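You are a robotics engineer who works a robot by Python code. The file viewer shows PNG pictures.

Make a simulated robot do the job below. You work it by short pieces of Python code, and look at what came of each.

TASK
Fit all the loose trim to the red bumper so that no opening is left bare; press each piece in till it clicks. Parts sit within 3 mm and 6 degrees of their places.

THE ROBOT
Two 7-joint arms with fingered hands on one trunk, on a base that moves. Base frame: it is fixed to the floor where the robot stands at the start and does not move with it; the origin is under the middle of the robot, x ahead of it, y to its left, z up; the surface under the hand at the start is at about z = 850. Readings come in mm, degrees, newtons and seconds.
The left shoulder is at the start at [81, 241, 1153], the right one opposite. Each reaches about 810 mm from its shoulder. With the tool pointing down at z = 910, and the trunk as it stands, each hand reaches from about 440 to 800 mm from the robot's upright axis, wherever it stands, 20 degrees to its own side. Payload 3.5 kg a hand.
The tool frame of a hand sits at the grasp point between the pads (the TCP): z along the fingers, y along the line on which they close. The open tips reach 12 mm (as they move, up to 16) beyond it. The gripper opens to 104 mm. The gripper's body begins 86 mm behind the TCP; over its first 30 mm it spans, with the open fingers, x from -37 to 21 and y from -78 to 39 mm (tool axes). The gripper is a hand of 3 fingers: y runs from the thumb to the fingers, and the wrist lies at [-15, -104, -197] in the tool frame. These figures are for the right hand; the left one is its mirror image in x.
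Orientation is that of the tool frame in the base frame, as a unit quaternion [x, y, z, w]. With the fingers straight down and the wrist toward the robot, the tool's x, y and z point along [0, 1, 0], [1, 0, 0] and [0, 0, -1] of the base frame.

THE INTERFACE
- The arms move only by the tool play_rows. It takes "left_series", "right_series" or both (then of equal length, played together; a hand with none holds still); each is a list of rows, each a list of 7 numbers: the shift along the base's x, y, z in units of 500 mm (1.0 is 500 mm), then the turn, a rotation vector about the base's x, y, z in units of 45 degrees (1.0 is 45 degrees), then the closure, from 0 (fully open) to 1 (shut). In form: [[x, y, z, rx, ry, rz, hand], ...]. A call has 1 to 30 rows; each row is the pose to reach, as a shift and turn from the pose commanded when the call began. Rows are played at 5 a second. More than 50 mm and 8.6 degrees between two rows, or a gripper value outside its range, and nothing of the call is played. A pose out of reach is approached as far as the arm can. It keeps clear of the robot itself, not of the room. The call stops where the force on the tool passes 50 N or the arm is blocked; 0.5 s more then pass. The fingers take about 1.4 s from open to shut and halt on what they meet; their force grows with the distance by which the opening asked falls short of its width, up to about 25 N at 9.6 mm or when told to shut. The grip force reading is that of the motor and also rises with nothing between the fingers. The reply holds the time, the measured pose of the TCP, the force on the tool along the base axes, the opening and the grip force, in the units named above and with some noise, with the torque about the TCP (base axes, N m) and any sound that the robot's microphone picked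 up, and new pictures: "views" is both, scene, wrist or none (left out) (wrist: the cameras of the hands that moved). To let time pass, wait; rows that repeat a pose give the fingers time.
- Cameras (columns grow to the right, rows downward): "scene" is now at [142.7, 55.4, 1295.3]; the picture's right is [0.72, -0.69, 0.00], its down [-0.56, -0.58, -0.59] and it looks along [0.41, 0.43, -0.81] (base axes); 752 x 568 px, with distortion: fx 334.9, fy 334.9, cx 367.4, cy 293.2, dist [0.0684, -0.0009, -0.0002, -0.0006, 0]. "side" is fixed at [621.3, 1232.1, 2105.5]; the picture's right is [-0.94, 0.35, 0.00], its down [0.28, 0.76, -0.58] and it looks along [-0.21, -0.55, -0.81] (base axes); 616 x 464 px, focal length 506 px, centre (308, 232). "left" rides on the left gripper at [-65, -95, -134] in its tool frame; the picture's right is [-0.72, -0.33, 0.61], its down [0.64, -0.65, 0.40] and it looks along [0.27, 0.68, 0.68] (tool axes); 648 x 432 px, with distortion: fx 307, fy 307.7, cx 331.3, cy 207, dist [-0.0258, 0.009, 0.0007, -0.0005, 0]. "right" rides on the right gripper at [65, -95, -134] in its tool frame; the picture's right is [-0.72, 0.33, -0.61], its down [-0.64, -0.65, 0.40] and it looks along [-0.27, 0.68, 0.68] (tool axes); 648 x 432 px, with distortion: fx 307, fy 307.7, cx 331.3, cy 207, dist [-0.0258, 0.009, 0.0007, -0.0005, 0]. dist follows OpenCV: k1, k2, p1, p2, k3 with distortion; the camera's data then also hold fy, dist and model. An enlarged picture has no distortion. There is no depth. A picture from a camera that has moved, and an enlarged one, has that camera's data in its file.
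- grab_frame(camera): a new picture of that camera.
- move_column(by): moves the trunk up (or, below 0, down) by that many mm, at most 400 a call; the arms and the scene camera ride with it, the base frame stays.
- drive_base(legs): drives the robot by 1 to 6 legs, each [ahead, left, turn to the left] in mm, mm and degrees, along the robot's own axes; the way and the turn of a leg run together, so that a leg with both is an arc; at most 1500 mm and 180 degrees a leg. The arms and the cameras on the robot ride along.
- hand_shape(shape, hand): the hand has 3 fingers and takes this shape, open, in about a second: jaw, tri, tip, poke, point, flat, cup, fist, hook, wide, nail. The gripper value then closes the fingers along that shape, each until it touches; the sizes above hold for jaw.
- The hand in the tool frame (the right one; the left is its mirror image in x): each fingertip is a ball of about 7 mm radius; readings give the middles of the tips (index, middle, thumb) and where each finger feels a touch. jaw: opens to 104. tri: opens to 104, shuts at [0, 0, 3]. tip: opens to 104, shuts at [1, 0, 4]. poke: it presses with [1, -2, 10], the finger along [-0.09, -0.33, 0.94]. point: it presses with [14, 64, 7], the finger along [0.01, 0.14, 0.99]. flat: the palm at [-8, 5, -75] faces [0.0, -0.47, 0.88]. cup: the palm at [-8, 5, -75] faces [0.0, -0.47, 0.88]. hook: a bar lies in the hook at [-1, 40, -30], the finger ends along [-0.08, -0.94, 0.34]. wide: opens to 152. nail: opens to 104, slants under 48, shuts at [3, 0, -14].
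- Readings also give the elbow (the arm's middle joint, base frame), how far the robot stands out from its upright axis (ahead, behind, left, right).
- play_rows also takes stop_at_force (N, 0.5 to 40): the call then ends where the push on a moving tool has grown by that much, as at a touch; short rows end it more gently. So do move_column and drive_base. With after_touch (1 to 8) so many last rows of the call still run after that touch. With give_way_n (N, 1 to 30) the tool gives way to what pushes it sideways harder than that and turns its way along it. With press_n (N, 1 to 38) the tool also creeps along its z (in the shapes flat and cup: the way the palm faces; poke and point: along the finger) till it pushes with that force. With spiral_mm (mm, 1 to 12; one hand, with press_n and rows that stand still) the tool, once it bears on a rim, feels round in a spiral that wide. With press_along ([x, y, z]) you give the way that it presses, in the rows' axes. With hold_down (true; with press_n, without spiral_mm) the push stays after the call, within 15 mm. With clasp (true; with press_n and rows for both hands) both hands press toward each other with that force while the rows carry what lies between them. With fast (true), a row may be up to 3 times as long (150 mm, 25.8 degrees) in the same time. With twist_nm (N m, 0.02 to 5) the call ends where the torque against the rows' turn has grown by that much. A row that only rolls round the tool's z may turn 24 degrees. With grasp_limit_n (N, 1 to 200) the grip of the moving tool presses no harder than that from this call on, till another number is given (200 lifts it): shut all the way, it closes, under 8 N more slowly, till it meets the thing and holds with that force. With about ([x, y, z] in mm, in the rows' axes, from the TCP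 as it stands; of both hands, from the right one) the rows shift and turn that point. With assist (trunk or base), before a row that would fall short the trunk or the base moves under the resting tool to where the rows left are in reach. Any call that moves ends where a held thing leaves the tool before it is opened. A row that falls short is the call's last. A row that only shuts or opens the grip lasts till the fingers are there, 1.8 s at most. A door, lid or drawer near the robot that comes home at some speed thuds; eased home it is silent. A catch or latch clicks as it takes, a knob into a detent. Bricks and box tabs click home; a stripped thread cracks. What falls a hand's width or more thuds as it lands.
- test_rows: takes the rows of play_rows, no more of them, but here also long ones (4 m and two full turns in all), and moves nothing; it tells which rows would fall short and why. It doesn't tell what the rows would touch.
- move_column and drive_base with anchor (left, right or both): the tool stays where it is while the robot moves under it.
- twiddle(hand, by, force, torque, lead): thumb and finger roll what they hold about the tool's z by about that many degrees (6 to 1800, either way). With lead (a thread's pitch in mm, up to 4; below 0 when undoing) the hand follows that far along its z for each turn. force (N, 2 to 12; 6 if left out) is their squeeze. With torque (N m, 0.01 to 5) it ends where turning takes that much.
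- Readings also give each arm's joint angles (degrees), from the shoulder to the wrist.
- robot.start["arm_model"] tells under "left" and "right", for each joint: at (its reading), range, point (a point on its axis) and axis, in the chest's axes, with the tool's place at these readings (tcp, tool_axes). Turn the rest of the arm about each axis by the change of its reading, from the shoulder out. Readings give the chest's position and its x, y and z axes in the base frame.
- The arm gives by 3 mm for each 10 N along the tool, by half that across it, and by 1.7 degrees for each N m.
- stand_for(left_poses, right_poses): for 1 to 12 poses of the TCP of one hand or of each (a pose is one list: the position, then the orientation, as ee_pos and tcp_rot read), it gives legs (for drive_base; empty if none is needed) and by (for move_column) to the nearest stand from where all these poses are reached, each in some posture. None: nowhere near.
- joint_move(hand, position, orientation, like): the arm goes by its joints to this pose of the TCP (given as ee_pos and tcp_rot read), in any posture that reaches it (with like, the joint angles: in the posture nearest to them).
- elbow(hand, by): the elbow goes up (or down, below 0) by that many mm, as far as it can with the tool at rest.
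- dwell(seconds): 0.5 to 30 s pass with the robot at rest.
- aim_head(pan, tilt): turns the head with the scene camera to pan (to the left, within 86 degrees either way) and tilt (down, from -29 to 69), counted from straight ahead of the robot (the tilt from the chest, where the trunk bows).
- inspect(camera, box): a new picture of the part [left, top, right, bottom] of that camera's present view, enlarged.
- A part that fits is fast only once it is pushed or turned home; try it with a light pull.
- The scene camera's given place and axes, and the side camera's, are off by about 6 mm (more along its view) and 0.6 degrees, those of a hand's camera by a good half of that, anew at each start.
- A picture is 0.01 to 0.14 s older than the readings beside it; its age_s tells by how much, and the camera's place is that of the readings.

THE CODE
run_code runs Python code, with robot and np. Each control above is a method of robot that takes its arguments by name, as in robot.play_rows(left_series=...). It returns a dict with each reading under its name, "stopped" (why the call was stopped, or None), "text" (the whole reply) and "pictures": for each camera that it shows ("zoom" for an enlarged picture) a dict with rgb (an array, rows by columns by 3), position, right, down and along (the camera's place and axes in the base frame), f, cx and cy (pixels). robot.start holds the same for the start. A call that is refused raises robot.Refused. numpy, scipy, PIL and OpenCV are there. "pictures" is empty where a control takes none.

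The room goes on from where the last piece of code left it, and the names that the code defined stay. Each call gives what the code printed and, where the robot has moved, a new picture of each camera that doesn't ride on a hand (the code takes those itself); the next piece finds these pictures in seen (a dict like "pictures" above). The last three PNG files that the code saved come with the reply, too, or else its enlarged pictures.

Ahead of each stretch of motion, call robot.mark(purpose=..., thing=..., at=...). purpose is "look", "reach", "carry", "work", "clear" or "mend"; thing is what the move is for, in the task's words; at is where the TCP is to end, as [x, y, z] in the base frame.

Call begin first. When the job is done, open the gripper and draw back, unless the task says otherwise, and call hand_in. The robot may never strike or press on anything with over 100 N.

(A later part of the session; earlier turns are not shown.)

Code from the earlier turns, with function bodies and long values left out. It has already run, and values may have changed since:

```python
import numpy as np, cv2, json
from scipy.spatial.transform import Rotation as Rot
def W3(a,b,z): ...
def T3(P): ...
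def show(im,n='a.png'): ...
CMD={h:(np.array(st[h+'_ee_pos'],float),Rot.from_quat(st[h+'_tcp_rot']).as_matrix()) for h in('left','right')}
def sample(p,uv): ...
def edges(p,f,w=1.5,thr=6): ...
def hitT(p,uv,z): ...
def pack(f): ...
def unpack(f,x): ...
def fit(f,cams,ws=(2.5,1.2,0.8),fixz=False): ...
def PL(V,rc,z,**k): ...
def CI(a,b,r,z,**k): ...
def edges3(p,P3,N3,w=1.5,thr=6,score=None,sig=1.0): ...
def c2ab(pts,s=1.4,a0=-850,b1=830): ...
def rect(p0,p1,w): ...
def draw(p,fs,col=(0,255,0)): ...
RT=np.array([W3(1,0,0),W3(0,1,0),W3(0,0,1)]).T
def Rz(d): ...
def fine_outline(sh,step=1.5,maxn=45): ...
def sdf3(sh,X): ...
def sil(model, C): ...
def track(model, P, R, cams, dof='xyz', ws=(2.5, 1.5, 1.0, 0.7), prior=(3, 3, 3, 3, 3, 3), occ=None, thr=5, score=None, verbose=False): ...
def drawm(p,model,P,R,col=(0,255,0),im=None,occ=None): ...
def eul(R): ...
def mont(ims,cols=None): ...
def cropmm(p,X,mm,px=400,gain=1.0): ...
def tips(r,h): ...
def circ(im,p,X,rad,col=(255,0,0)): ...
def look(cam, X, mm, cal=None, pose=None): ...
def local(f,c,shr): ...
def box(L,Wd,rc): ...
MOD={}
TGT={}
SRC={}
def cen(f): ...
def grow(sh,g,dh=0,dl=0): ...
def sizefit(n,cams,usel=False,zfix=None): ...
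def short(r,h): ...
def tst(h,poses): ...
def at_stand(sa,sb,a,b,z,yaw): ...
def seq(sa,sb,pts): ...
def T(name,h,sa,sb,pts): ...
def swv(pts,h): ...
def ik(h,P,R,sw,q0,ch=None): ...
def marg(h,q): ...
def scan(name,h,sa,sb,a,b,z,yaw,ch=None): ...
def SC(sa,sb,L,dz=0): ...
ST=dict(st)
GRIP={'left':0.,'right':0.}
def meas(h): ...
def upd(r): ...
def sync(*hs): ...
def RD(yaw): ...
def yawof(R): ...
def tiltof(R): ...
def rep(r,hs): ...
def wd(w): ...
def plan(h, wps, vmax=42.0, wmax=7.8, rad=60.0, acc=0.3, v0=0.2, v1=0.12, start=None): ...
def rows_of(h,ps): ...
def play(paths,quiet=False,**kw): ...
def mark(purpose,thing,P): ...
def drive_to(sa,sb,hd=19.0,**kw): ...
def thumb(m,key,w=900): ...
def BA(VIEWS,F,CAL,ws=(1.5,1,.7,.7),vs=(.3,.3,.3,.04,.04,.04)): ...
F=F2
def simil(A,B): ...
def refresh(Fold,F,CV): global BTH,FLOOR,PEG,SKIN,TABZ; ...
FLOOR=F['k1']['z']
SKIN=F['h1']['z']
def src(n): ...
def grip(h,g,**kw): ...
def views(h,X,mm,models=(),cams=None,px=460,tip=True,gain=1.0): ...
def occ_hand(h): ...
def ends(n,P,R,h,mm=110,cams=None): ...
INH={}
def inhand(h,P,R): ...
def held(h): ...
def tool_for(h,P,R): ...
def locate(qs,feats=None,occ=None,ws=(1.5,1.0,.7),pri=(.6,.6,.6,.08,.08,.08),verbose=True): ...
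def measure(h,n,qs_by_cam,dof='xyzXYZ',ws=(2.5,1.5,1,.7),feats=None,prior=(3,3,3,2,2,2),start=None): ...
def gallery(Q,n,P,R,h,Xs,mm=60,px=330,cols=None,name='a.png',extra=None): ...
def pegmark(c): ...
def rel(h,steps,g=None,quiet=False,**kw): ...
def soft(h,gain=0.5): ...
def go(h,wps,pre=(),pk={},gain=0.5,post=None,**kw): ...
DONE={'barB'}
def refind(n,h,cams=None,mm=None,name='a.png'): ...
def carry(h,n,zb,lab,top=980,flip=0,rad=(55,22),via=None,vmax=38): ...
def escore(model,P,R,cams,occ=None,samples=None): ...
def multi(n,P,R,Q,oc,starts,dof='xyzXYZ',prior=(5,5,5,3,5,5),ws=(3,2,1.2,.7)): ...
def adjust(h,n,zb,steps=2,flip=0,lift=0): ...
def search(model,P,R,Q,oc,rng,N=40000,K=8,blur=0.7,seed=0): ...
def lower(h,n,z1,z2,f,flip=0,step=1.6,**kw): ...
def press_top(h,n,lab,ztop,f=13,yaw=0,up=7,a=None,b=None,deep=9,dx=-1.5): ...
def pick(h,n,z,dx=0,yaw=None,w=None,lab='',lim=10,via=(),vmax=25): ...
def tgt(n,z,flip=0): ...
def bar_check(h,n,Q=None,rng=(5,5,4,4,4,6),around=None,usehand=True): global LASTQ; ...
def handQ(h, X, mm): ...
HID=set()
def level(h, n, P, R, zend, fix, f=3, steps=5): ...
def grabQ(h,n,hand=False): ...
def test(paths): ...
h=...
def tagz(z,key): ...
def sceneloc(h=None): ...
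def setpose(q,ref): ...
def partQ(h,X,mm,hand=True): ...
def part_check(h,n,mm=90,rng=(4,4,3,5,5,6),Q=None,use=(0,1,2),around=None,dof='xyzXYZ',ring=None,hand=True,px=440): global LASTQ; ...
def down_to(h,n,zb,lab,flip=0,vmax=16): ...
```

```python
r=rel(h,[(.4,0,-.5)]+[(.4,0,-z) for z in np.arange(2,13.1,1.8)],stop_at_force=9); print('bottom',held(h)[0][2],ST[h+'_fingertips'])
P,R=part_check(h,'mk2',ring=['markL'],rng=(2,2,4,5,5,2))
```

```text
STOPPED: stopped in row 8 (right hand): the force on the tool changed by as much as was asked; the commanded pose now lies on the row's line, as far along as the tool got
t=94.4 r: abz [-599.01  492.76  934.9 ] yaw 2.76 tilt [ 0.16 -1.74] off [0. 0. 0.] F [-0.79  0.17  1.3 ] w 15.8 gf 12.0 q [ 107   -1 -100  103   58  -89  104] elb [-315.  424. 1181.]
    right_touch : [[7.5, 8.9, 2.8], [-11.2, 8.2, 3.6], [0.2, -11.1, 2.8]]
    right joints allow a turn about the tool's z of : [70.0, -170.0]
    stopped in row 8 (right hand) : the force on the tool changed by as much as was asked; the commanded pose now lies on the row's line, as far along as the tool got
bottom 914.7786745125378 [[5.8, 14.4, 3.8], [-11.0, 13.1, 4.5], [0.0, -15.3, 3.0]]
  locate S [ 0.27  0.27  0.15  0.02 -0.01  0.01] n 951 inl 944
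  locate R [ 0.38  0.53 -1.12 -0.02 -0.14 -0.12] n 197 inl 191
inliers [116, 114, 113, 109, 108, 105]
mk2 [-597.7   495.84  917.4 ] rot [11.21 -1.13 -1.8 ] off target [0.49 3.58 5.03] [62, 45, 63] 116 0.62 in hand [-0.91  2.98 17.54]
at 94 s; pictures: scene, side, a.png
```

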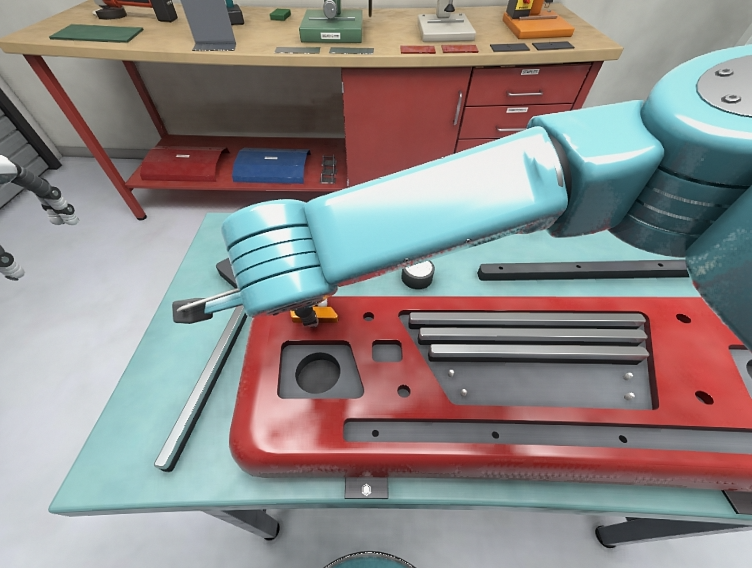

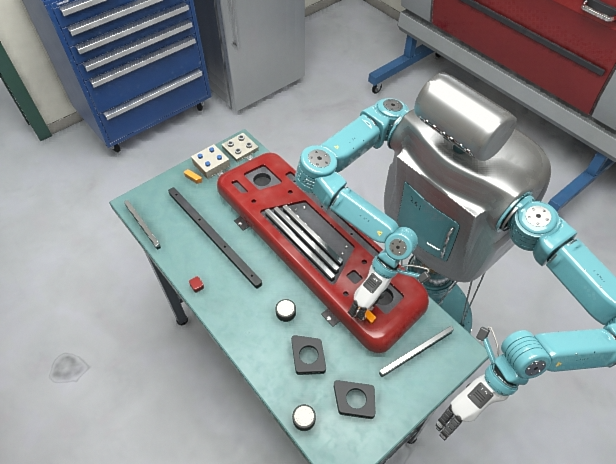

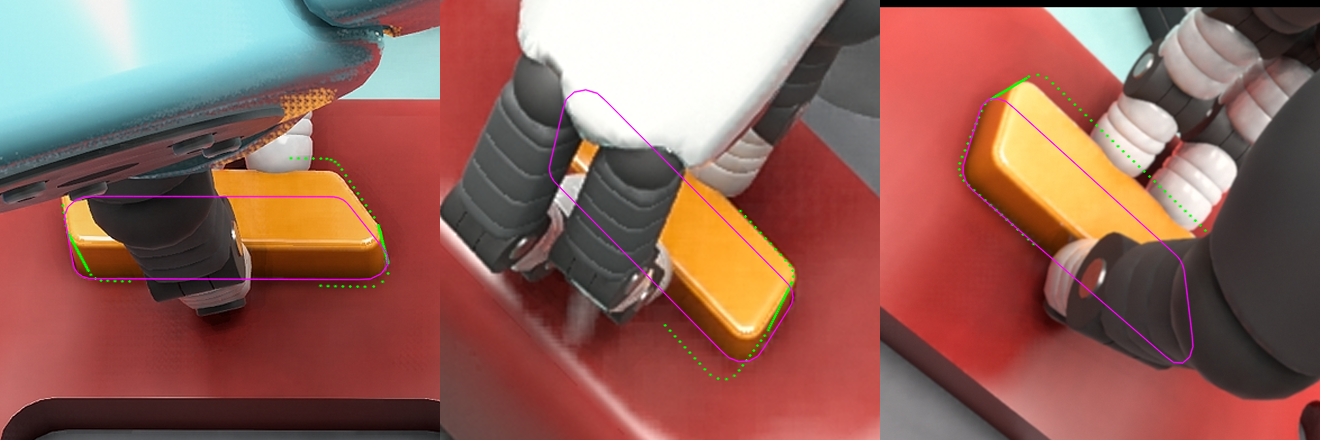

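```python
_occ_hand=occ_hand; ZHIDE=None
def occ_hand(h):
    o=_occ_hand(h)
    if ZHIDE is None: return o
    return lambda Q,C: o(Q,C)|((Q[:,2]<ZHIDE)&(np.abs(Q[:,2]-SKIN)>1e-6)&(np.abs(Q[:,2]-FLOOR)>1e-6))
def seated(h,n,zguess,flip=0,Q=None,mm=90,zh=None,hand=True,rng=(1,1,2.5,3,3,1)):
    global ZHIDE
    P,R=tgt(n,zguess,flip); Q=Q or partQ(h,P+[0,0,MOD[n][0]['z1']*.7],mm,hand); ZHIDE=(zh or SKIN)+.6
    try: out=part_check(h,n,mm=mm,Q=Q,around=(P,R),rng=rng,dof='xyzXY' if 'r' in MOD[n][0] else 'xyzXYZ',px=380)
    finally: ZHIDE=None
    return out
P,R=seated(h,'mk2',914.5,Q=LASTQ); print(T3(tips(ST,h)))
```

```text
inliers [91, 90, 88, 87, 87, 87]
mk2 [-598.85  493.05  913.52] rot [1.61 1.77 0.6 ] off target [-0.66  0.79  1.15] [44, 25, 26] 91 0.2 in hand [ 0.49  0.25 21.38]
[[-605.38  506.88  930.94]
 [-588.52  506.39  930.75]
 [-598.18  477.49  931.88]]
at 94 s; pictures: a.png
```

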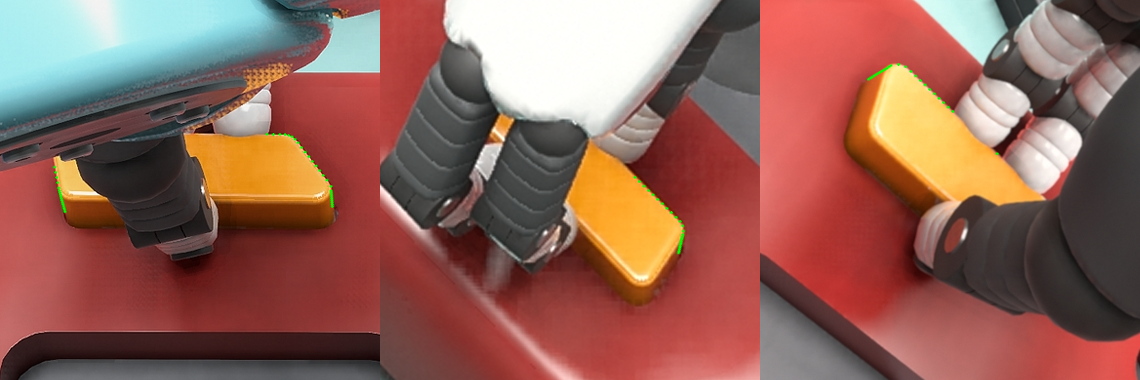

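```python
r=rel(h,[(0,0,1)],g=wd(26),quiet=True)
def press_top(h,n,lab,ztop,f=14,yaw=0,up=6,a=None,b=None,deep=10,dx=-2,dy=1):
    a=TGT[n][0] if a is None else a; b=TGT[n][1] if b is None else b; Rt=RD(yaw)
    Pc=W3(a,b,ztop+9.3)-Rt@[dx*(1 if h=='right' else -1),dy,0]; soft(h,.5); P0,R0=CMD[h]; mark('work',lab,Pc)
    g0=GRIP[h]; zz=max(P0[2]+1,Pc[2]+up-2)
    ps=plan(h,[(np.r_[P0[:2],zz],R0,g0),(Pc+[0,0,up],Rt,1.0)],vmax=9,wmax=4,rad=3,v0=.6,v1=.5)
    r=play({h:ps},quiet=True)
    r=rel(h,[(0,0,-z) for z in np.arange(2,up+deep+.1,2.)],stop_at_force=f); return r
r=press_top(h,'mk2','amber marker',935.0,yaw=2,a=TGT['mk2'][0]-2)
P,R=seated(h,'mk2',912.6)
```

```text
STOPPED: stopped in row 8 (right hand): the force on the tool changed by as much as was asked; the commanded pose now lies on the row's line, as far along as the tool got
t=98.5 r: abz [-601.99  491.47  943.  ] yaw 2.03 tilt [0.67 0.06] off [0. 0. 0.] F [ 1.11 -0.17  0.7 ] w 0.1 gf 11.9 q [107  -1 -98 104  58 -90 106] elb [-308.  428. 1184.]
    right joints allow a turn about the tool's z of : [70.0, -170.0]
    heard : snap
    stopped in row 8 (right hand) : the force on the tool changed by as much as was asked; the commanded pose now lies on the row's line, as far along as the tool got
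  locate S [ 0.27  0.22  0.17  0.02 -0.02  0.01] n 972 inl 961
  locate R [ 1.62  0.33 -1.85 -0.01 -0.25 -0.07] n 216 inl 208
inliers [84, 84, 83, 82, 82, 82]
mk2 [-598.62  492.79  912.61] rot [0.94 1.48 0.7 ] off target [-0.42  0.53  0.24] [45, 23, 22] 84 0.23 in hand [-3.44  0.85 30.4 ]
at 98 s; pictures: scene, side, a.png
```

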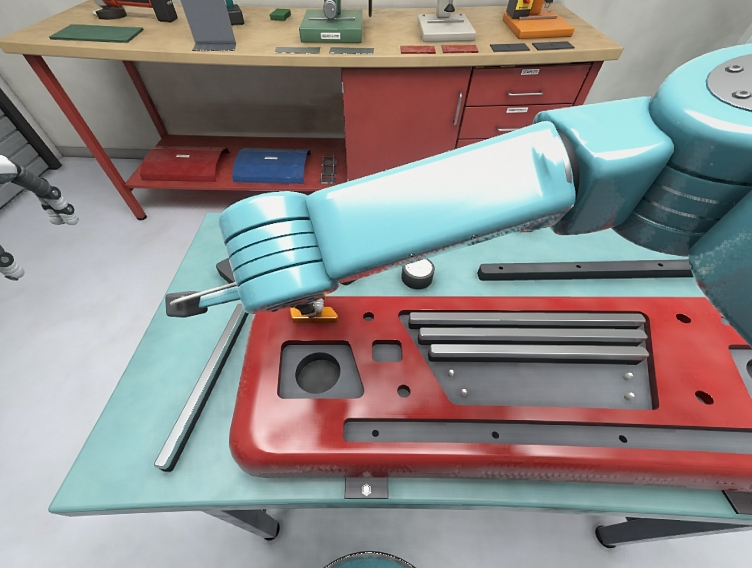

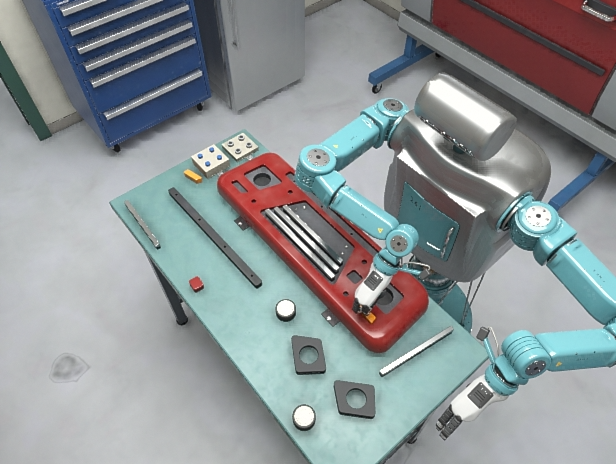

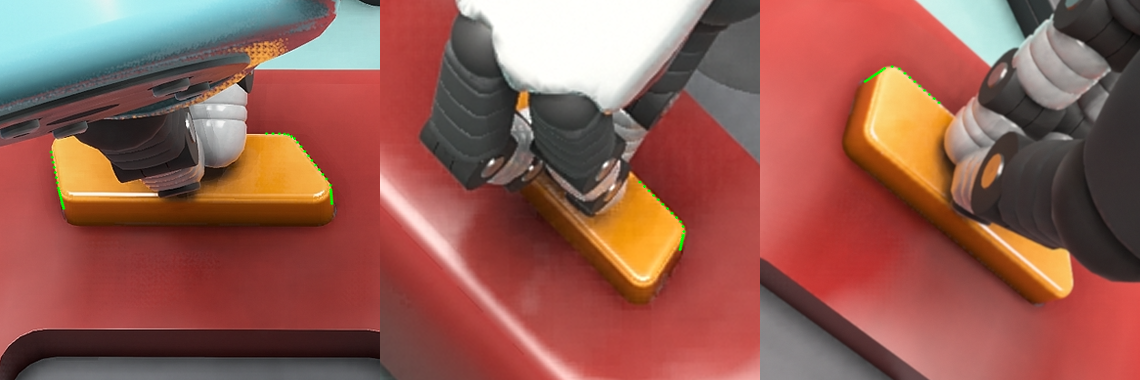

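```python
DONE.add('mk2'); HID|={'markL'}
def reach(h,n,z,lab,w,yaw=None,top=985,up=True,dx=0,rad=(35,50),vmax=40,gain=.3):
    X,th=src(n); Rt=RD(th if yaw is None else yaw); Pt=W3(X[0],X[1],z)-Rt@[dx,0,0]; P0=CMD[h][0]; mark('reach',lab,Pt)
    wps=([(np.r_[P0[:2],top],None,None)] if up else [])+[(np.r_[Pt[:2],top-10],Rt,wd(w)),(Pt,Rt,None)]
    return go(h,wps,pk=dict(rad=list(rad)[-(len(wps)-1):],vmax=vmax),gain=gain)
r=reach(h,'cap',902,'red cap',46)
P,R=seated(h,'mk2',912.6,hand=False)
SRC['cap']=refind('cap',h,cams=('scene','side'),mm=70,name='b.png')
```

```text
t=102.6 r: abz [-206.48  775.79  901.5 ] yaw -4.94 tilt [-0.51 -0.06] off [ 1.11  0.56 -0.5 ] F [-0.29 -0.53  0.8 ] w 46.1 gf 0.1 q [ 97  31 -96  48  75 -50  30] elb [-143.  399. 1136.]
    right joints allow a turn about the tool's z of : [50.0, -30.0]
  locate S [ 0.22  0.22  0.29  0.01 -0.    0.  ] n 979 inl 979
inliers [143, 143, 143, 142, 141, 141]
mk2 [-597.88  493.88  912.64] rot [6.21 0.03 0.09] off target [0.32 1.62 0.28] [79, 72] 143 0.13 in hand [ 365.65 -314.66   -9.03]
refind cap [-207.55  775.2   852.5 ] -4.72 {'n': [98, 113], 'inl': 160, 'err': 0.34, 'moved': array([ 0.04, -0.03,  0.  ,  0.  ,  0.  ,  0.29])}
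at 103 s; pictures: scene, side, a.png, b.png
```

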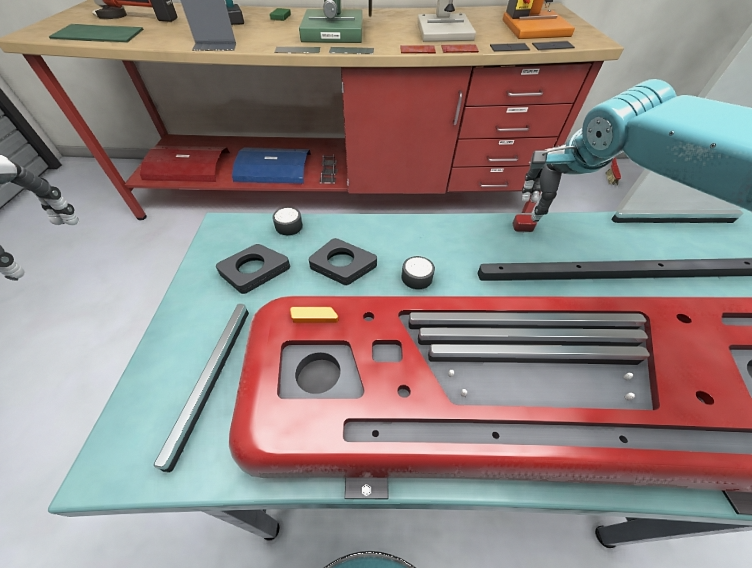

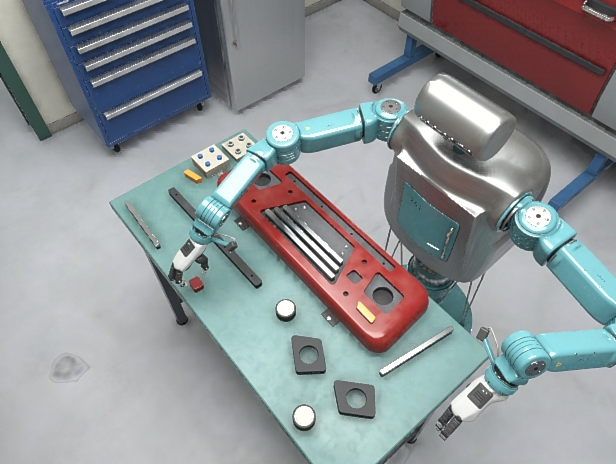

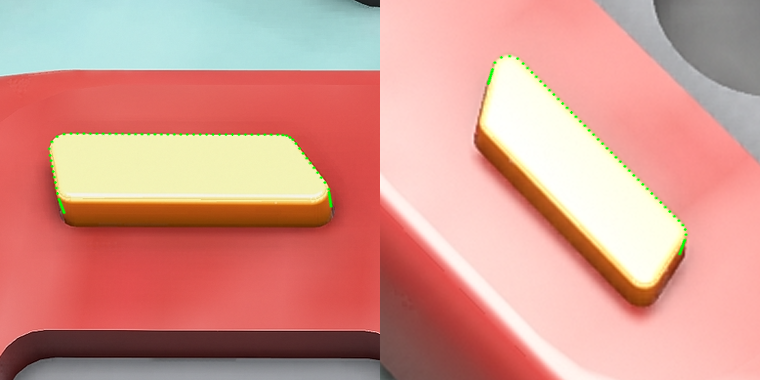

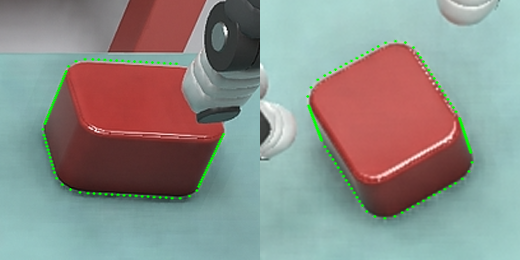

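```python
MOD['cap'][0]['z1']=20.2
ok=pick(h,'cap',872.6,dx=-2.3,w=44,lab='red cap',lim=12,vmax=16)
if ok:
    r=carry(h,'cap',927.5,'red cap',top=985); print(ST[h+'_fingertips'])
    if r: P,R=part_check(h,'cap',mm=70,ring=['capP'])
```

```text
t=105.5 r: abz [-209.59  774.74  873.5 ] yaw -4.94 tilt [-0.16  0.03] off [ 0.25 -0.64  0.9 ] F [-0.79 -0.15 -1.  ] w 27.9 gf 11.9 q [ 94  30 -96  48  74 -47  31] elb [-147.  405. 1118.]
    left_mean force : [0.08, 0.09, -0.03]
    right_mean force : [0.04, 0.0, -0.18]
    right_touch : [[5.3, 14.7, 3.5], [-11.0, 14.5, 3.9], [0.5, -16.1, 2.8]]
    right joints allow a turn about the tool's z of : [50.0, -20.0]
tips [[5.7, 20.3, 3.5], [-11.9, 20.4, 4.2], [-0.1, -22.2, 2.7]]
t=109.6 r: abz [-499.65  437.93  948.1 ] yaw 0.22 tilt [0. 0.] off [ 0.57 -0.96  0.5 ] F [ 0.13  0.69 -1.1 ] w 28.4 gf 11.0 q [108  15 -98 131  59 -97 115] elb [-225.  424. 1188.]
    right_touch : [[5.9, 14.3, 3.8], [-11.4, 14.6, 4.1], [-0.2, -16.7, 3.2]]
    right joints allow a turn about the tool's z of : [70.0, -260.0]
[[5.7, 20.3, 3.5], [-11.2, 20.3, 3.3], [-0.1, -22.2, 2.7]]
  locate S [ 0.24  0.35  0.23  0.03 -0.01  0.  ] n 824 inl 808
  locate R [ 0.49  0.15 -0.48  0.08  0.13  0.  ] n 342 inl 305
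inliers [84, 83, 78, 77, 68, 67]
cap [-498.97  437.79  927.44] rot [ 4.85 -2.67 -1.22] off target [-1.05 -1.11 15.08] [21, 35, 55] 84 0.38 in hand [-0.68 -0.14 20.66]
at 110 s; pictures: scene, side, a.png
```

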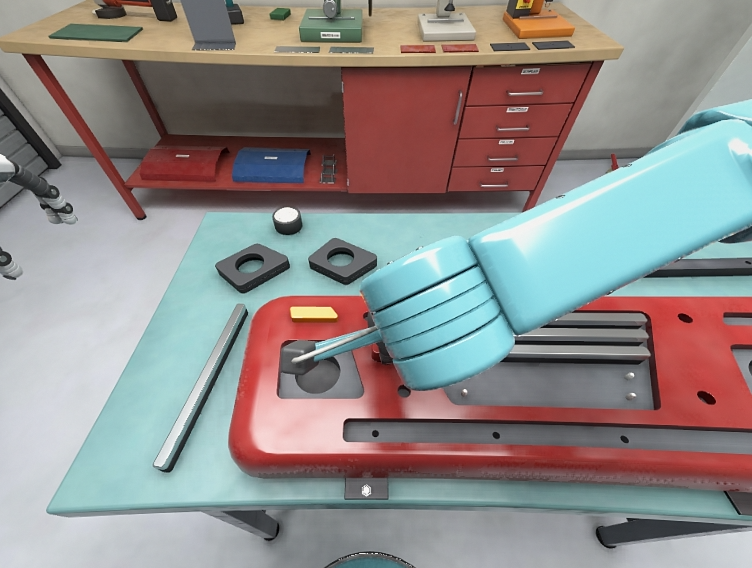

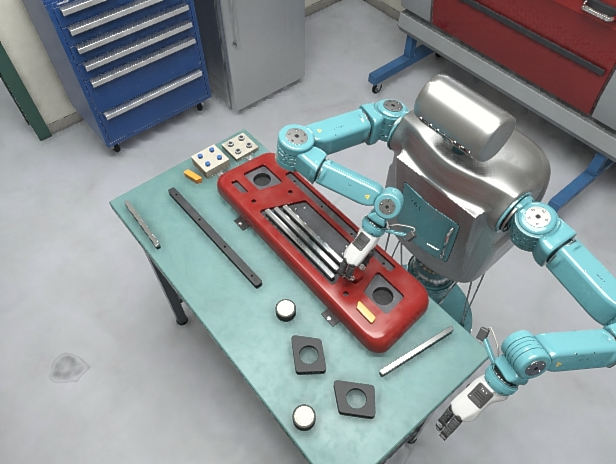

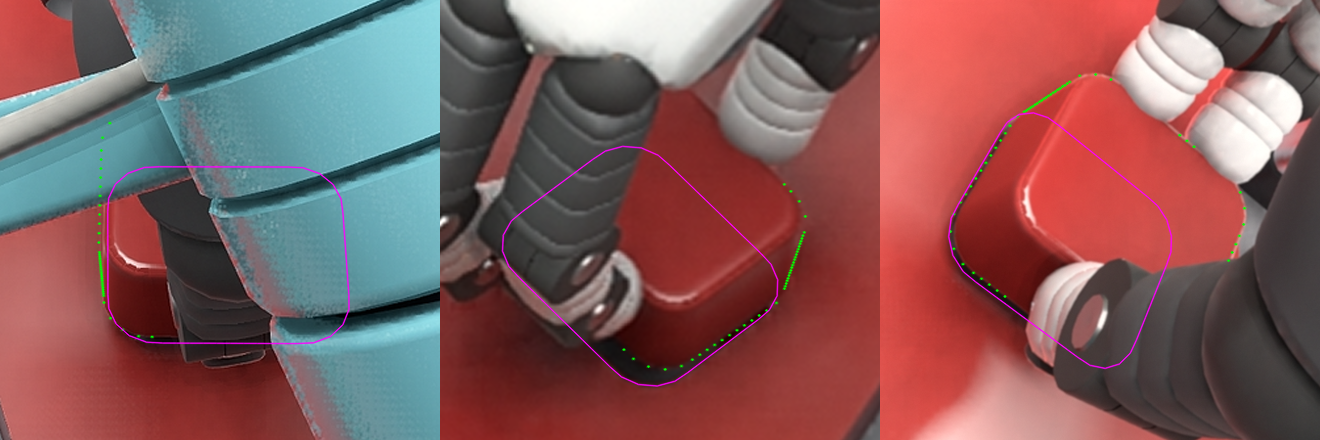

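```python
Q=LASTQ; oc=occ_hand(h); P0,R0=tgt('cap',927.5); res=[]
for d in [(0,0,0),(-1,-1,0),(0,-1.5,0),(-1,-2,0),(0,-2,1),(0,-1,-1)]:
    P,R,info=track(MOD['cap'],P0+RT@d,R0,Q,dof='xyzXYZ',ws=(1.5,1,.7,.5),occ=oc,prior=(3,3,3,.3,.3,1),thr=2); print(T3(P)-TGT['cap'],eul(R),info['n'],info['inl'],info['err']); res.append((info['inl'],P,R))
_,P,R=max(res,key=lambda x:x[0])
ims=[]
for q in Q[1:]:
    c=cropmm(q,P+[0,0,10],66,700,gain=1.5); drawm(c,MOD['cap'],P,R,im=c['rgb'],occ=oc); ims.append(c['rgb'])
show(mont(ims))
```

```text
[-0.98 -1.89 14.9 ] [-0.03 -0.03 -0.99] [32, 41, 50] 116 0.2
[-1.   -1.94 14.97] [-0.07 -0.01 -0.92] [32, 35, 50] 110 0.18
[-1.   -1.93 14.96] [-0.04 -0.01 -0.92] [32, 36, 50] 112 0.18
[-1.   -1.94 14.97] [-0.07 -0.01 -0.92] [32, 35, 50] 111 0.18
[-0.99 -1.93 14.96] [-0.04 -0.02 -0.93] [32, 38, 50] 113 0.19
[-0.99 -1.92 14.94] [-0.04 -0.02 -0.96] [32, 39, 50] 114 0.2
at 110 s; pictures: a.png
```

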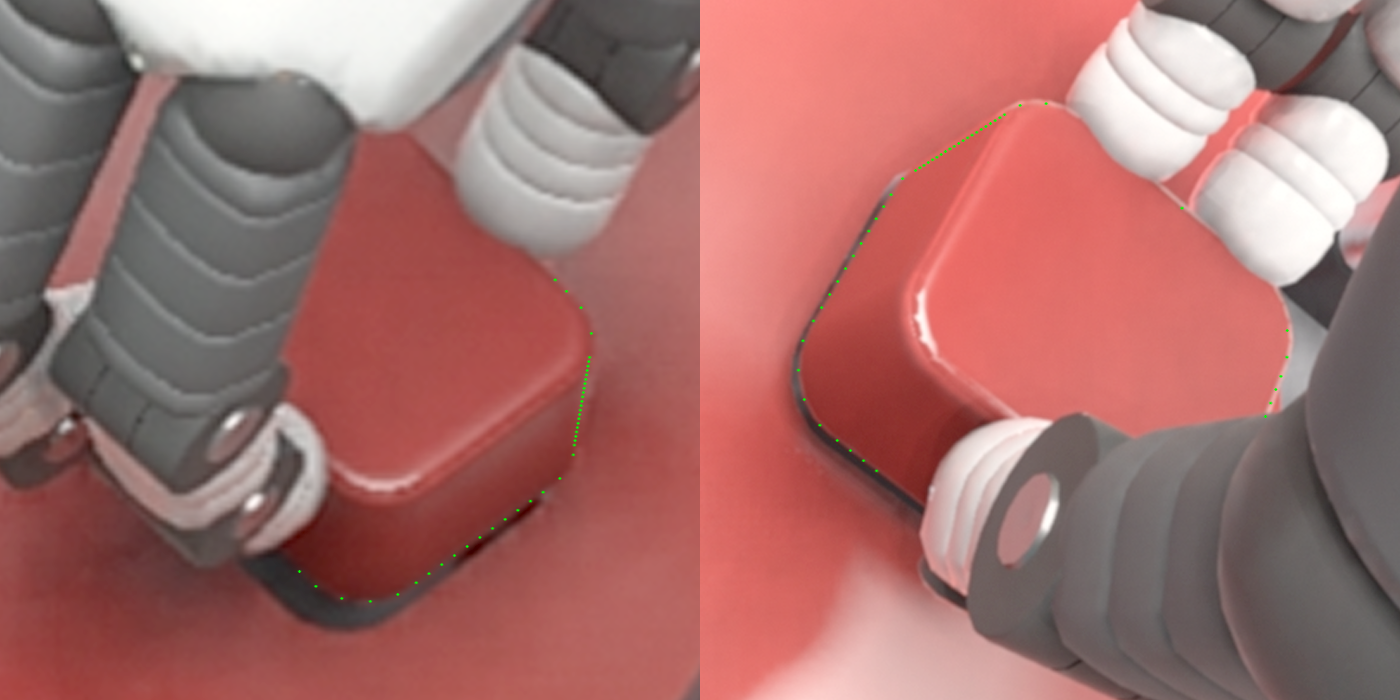

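```python
INH[h]=inhand(h,P,R)
def multi(n,P,R,Q,oc,starts,dof='xyzXYZ',prior=(5,5,5,3,5,5),ws=(3,2,1.2,.7),thr=3):
    res=[]
    for d in starts:
        d=np.array(d,float); P1=P+RT@d[:3];R1=Rot.from_rotvec(RT@np.radians(d[3:])).as_matrix()@R
        P2,R2,info=track(MOD[n],P1,R1,Q,dof=dof,ws=ws,occ=oc,prior=prior,thr=thr); res.append((info['inl']-20*info['err'],P2,R2,info))
    res.sort(key=lambda x:-x[0]); return res[0][1:]
def part_check(h,n,mm=90,rng=(3,3,2,2,2,3),Q=None,use=(0,1,2),around=None,dof='xyzXYZ',ring=None,hand=True,px=400,prior=(3,3,3,1,1,2)):
    global LASTQ
    P,R=around or held(h); hz=MOD[n][0]['z1']/2; Q=Q or partQ(h,P+R@[0,0,hz],mm,hand); LASTQ=Q; oc=occ_hand(h); Qu=[Q[i] for i in use if i<len(Q)]
    rng=np.array(rng,float)*[c in dof for c in 'xyzXYZ']
    st_=[np.zeros(6)]+search(MOD[n],P,R,Qu,oc,rng,K=4,N=15000)+search(MOD[n],P,R,Qu,oc,rng*[1,1,1,0,0,0],K=3,N=5000)
    P,R,info=multi(n,P,R,Qu,oc,st_,dof=dof,ws=(1.5,1,.7,.5),prior=prior); INH[h]=inhand(h,P,R)
    print(n,'rot',eul(R),'off target',T3(P)-TGT[n],info['n'],info['inl'],info['err'],'in hand',INH[h][0])
    def ex(c):
        if ring: c['rgb'][:]=draw(c,[F[k] for k in ring],(255,0,255))
    gallery(Q,n,P,R,h,[P+R@[0,0,hz]]*len(Q),mm=mm,px=px,extra=ex); return P,R
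ps=adjust(h,'cap',925.8,steps=3); mark('carry','red cap',ps[-1][0]); r=play({h:ps})
P,R=part_check(h,'cap',mm=70,ring=['capP'],rng=(1.5,1.5,1,1,1,1.5),prior=(3,3,3,.4,.4,1))
```

```text
t=110.7 r: abz [-499.02  440.36  946.2 ] yaw 1.94 tilt [0. 0.] off [-0.35  0.57 -0.44] F [-0.51 -0.56 -0.1 ] w 28.4 gf 12.0 q [108  16 -98 131  58 -95 114] elb [-217.  421. 1186.]
    right_touch : [[5.8, 14.9, 3.7], [-10.7, 15.9, 3.2], [0.2, -17.3, 2.6]]
    right joints allow a turn about the tool's z of : [70.0, -260.0]
  locate S [ 0.3   0.31  0.12  0.02 -0.01  0.  ] n 829 inl 825
  locate R [-0.65  1.49 -0.58  0.02 -0.01  0.01] n 340 inl 306
cap rot [-0.16  1.47 -0.46] off target [-0.19 -0.2   9.48] [26, 40, 44] 99 0.33 in hand [-0.86 -1.68 24.35]
at 111 s; pictures: scene, side, a.png
```

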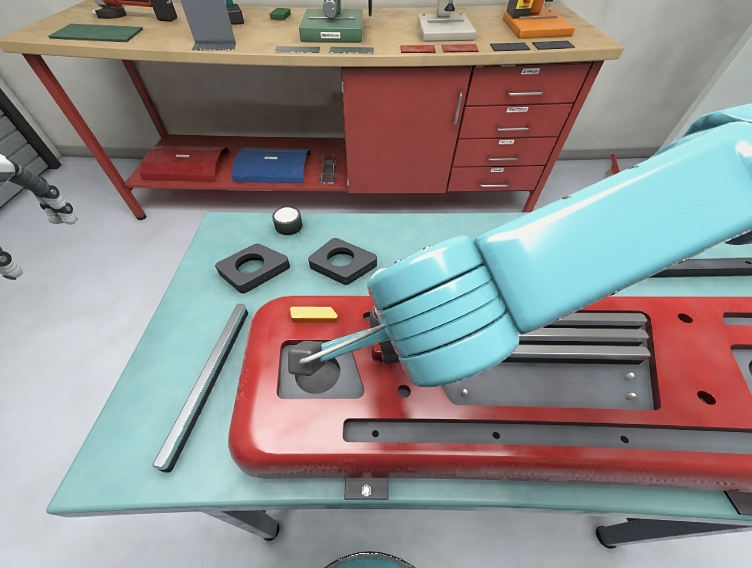

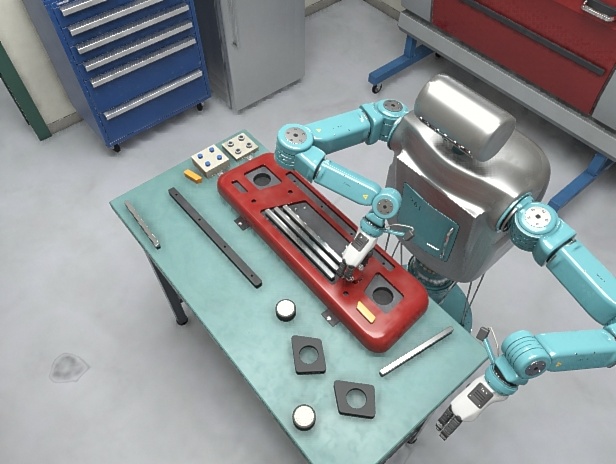

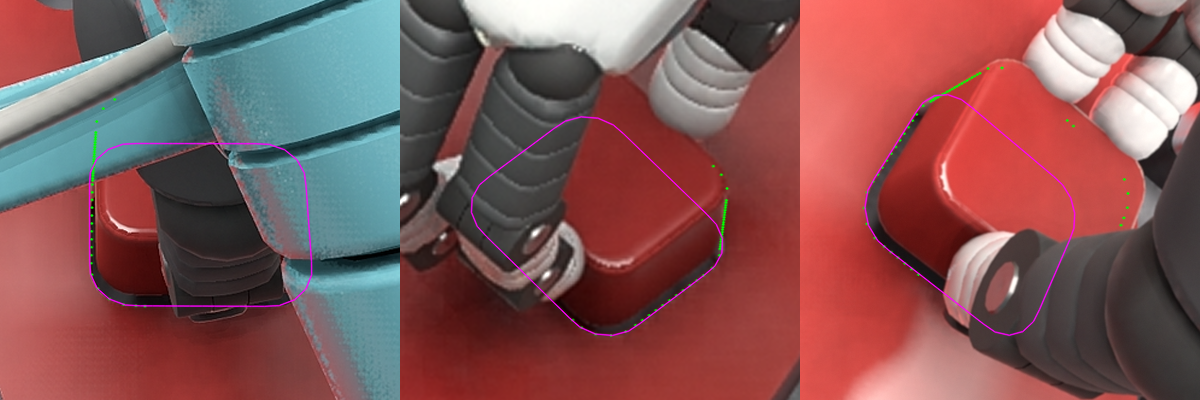

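```python
def multi(n,P,R,Q,oc,starts,dof='xyzXYZ',prior=(5,5,5,3,5,5),ws=(3,2,1.2,.7),thr=3,zsig=None):
    res=[]
    for d in starts:
        d=np.array(d,float); P1=P+RT@d[:3];R1=Rot.from_rotvec(RT@np.radians(d[3:])).as_matrix()@R
        P2,R2,info=track(MOD[n],P1,R1,Q,dof=dof,ws=ws,occ=oc,prior=prior,thr=thr)
        res.append((info['inl']-20*info['err']-(3*((P2[2]-P[2])/zsig)**2 if zsig else 0),P2,R2,info))
    res.sort(key=lambda x:-x[0]); return res[0][1:]
def part_check(h,n,mm=90,rng=(3,3,2,2,2,3),Q=None,use=(0,1,2),around=None,dof='xyzXYZ',ring=None,hand=True,px=400,prior=(3,3,3,1,1,2),zsig=1.0,ws=(1.0,.8,.6,.5)):
    global LASTQ
    P,R=around or held(h); hz=MOD[n][0]['z1']/2; Q=Q or partQ(h,P+R@[0,0,hz],mm,hand); LASTQ=Q; oc=occ_hand(h); Qu=[Q[i] for i in use if i<len(Q)]
    rng=np.array(rng,float)*[c in dof for c in 'xyzXYZ']
    st_=[np.zeros(6)]+search(MOD[n],P,R,Qu,oc,rng,K=4,N=15000,blur=.5)+search(MOD[n],P,R,Qu,oc,rng*[1,1,.5,0,0,0],K=3,N=5000,blur=.5)
    P,R,info=multi(n,P,R,Qu,oc,st_,dof=dof,ws=ws,prior=prior,zsig=zsig); INH[h]=inhand(h,P,R)
    print(n,'rot',eul(R),'off target',T3(P)-TGT[n],info['n'],info['inl'],info['err'],'in hand',INH[h][0])
    def ex(c):
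        if ring: c['rgb'][:]=draw(c,[F[k] for k in ring],(255,0,255))
    gallery(Q,n,P,R,h,[P+R@[0,0,hz]]*len(Q),mm=mm,px=px,extra=ex); return P,R
P,R=part_check(h,'cap',mm=70,ring=['capP'],rng=(1.5,1.5,1,1,1,1.5),prior=(3,3,1,.4,.4,1),Q=LASTQ,around=tgt('cap',925.8))
```

```text
cap rot [-0.77 -1.4   1.15] off target [ 0.45  0.07 13.59] [34, 40, 50] 114 0.24 in hand [-1.5  -1.43 20.24]
at 111 s; pictures: a.png
```

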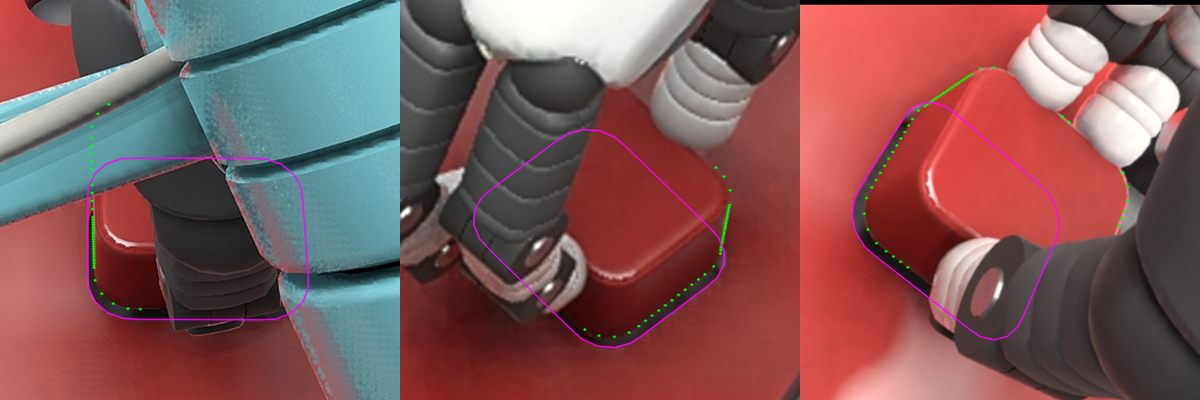

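```python
mark('work','red cap',CMD[h][0]-[0,0,13])
r=rel(h,[(-.3,0,-z) for z in np.r_[1,2.2,np.arange(4,16.1,2)]],stop_at_force=8); print('bottom',held(h)[0][2],T3(tips(ST,h))[:,2])
```

```text
STOPPED: stopped in row 9 (right hand): the force on the tool changed by as much as was asked; the commanded pose now lies on the row's line, as far along as the tool got
t=113.2 r: abz [-499.31  439.51  932.9 ] yaw 1.94 tilt [0. 0.] off [0. 0. 0.] F [ 0.53 -0.92  0.2 ] w 28.4 gf 12.1 q [ 106   16 -100  130   55  -94  114] elb [-216.  423. 1183.]
    right_touch : [[7.2, 15.5, 5.0], [-11.2, 15.3, 3.5], [0.6, -19.4, 5.0]]
    right joints allow a turn about the tool's z of : [70.0, -260.0]
    heard : snap
    stopped in row 9 (right hand) : the force on the tool changed by as much as was asked; the commanded pose now lies on the row's line, as far along as the tool got
bottom 912.6585846203662 [930.  929.6 930.2]
at 113 s; pictures: scene, side
```

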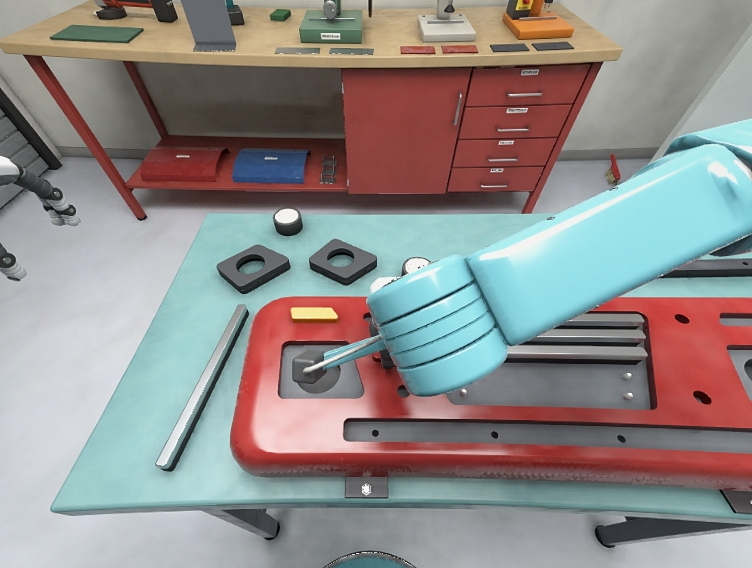

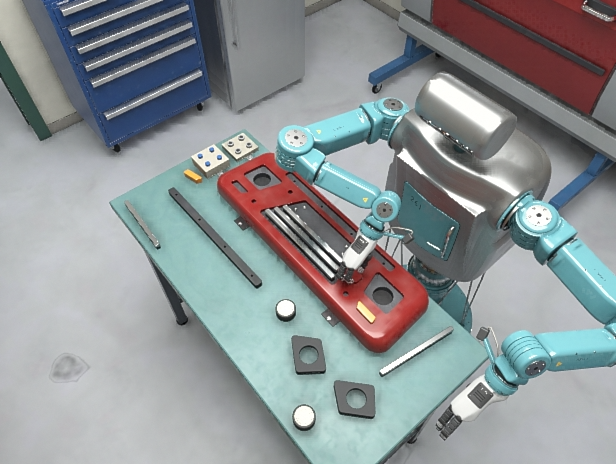

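```python
r=rel(h,[(0,0,1.3),(0,0,2.4)])
DONE.add('cap'); HID|={'capP'}
def tseq(h,poses,name=''):
    r=robot.test_rows(**{h+'_series':rows_of(h,[(P,R,0.) for P,R in poses])}); print(name,short(r,h)[:260])
XA,_=src('lampA');XB,_=src('lampB')
for y in(0,30,-20):
    tseq('right',[(W3(-498,440,990),RD(0)),(W3(XA[0],XA[1],980),RD(y)),(W3(XA[0],XA[1],882),RD(y)),(W3(XA[0],XA[1],995),RD(y)),(W3(-200,520,995),RD(y)),(W3(-42,418,995),RD(y)),(W3(-42,418,930),RD(y))],'A %d'%y)
for y0,y1 in((0,-90),(-30,-90),(-20,-70)):
    tseq('left',[(W3(-800,680,1000),RD(y0)),(W3(XB[0],XB[1],960),RD(y0)),(W3(XB[0],XB[1],882),RD(y0)),(W3(XB[0],XB[1],995),RD(y0)),(W3(-620,550,995),RD((y0+y1)/2)),(W3(-586,414,995),RD(y1)),(W3(-586,414,921),RD(y1))],'B %d %d'%(y0,y1))
```

```text
t=113.8 r: abz [-499.13  439.44  933.1 ] yaw 1.94 tilt [-0.09 -0.07] off [ 0.19 -0.07 -2.2 ] F [-0.83 -0.56 -4.8 ] w 28.3 gf 11.5 q [ 106   16 -100  130   56  -94  114] elb [-222.  419. 1182.]
    right_touch : [[6.3, 15.1, 4.6], [-11.1, 15.2, 2.4], [-0.7, -16.4, 3.2]]
    right joints allow a turn about the tool's z of : [70.0, -260.0]
A 0 ok
A 30 ok
A -20 ok
B 0 -90 ok
B -30 -90 ok
B -20 -70 ok
at 114 s; pictures: scene, side
```

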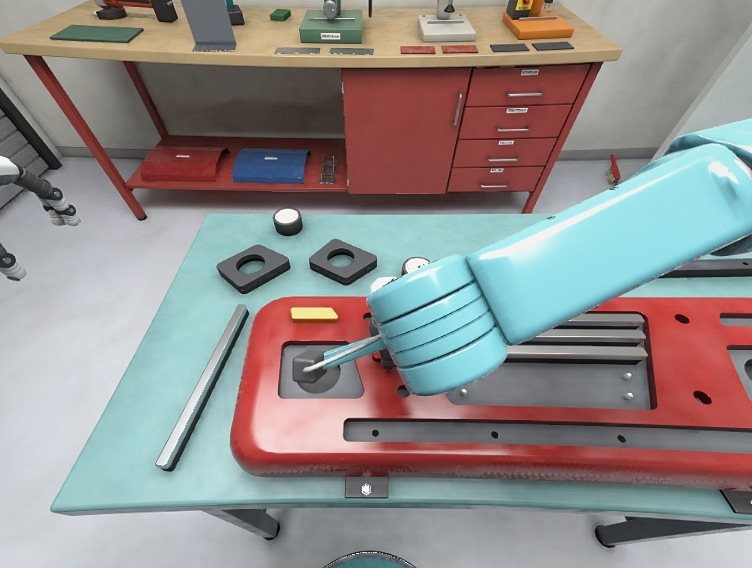

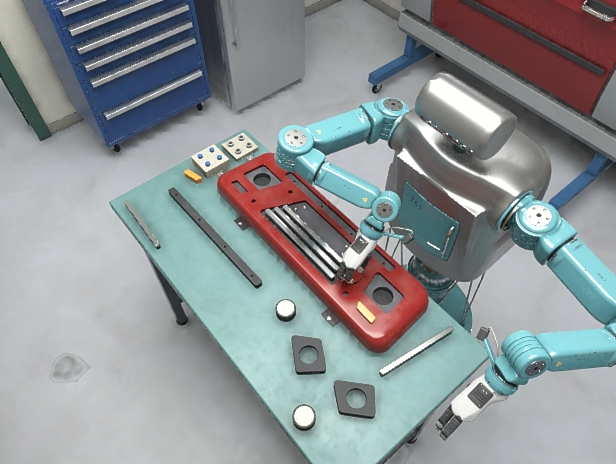

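```python
mark('clear','red cap',CMD[h][0]+[0,0,40])
r=rel(h,[(0,0,-1.5)],g=wd(42),quiet=True)
soft('right',.3);soft('left',.3)
RA=RD(0);RB=RD(-20)
PA=W3(XA[0],XA[1],912)-RA@[-2.3,0,0]; PB=W3(XB[0],XB[1],912)-RB@[2.3,0,0]
pr=plan('right',[(np.r_[CMD['right'][0][:2],985],None,wd(50)),(np.r_[PA[:2],980],RA,wd(72)),(PA,RA,None)],rad=[30,45],vmax=30)
pl=plan('left',[(np.r_[PB[:2],985],RB,wd(72)),(PB,RB,None)],rad=55,vmax=36)
print(len(pr),len(pl))
if test({'left':pl,'right':pr}):
    mark('reach','fog lamps',PA); r=play({'left':pl,'right':pr})
    SRC['lampA']=refind('lampA','right',cams=('scene','side'),mm=90); SRC['lampB']=refind('lampB','left',cams=('scene','side'),mm=90,name='b.png')
```

```text
13 14
t=117.9 l: abz [-687.66  773.73  911.6 ] yaw -20.13 tilt [-0.01 -0.26] off [-0.07  1.79 -0.4 ] F [-0.03 -0.09  0.8 ] w 76.7 gf 0.0 q [ 88  18 -71  44  69 -55   4] elb [-824.  414. 1104.]
t=117.9 r: abz [-438.18  632.1   912.6 ] yaw -0.04 tilt [-0.44 -0.17] off [-0.11  1.22  0.6 ] F [-0.12  0.25  0.  ] w 71.0 gf 0.1 q [ 102   25 -101   96   54  -70   81] elb [-177.  411. 1161.]
    left joints allow a turn about the tool's z of : [10.0, -60.0]
    right joints allow a turn about the tool's z of : [100.0, -120.0]
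refind lampA [-435.89  630.73  852.5 ] 0.03 {'n': [137, 183], 'inl': 285, 'err': 0.34, 'moved': array([-0.11, -0.15,  0.  ,  0.  ,  0.  ,  0.  ])}
refind lampB [-689.88  772.78  852.5 ] -0.53 {'n': [199, 113], 'inl': 254, 'err': 0.51, 'moved': array([-0.13,  0.04,  0.  ,  0.  ,  0.  ,  0.  ])}
at 118 s; pictures: scene, side, a.png, b.png
```

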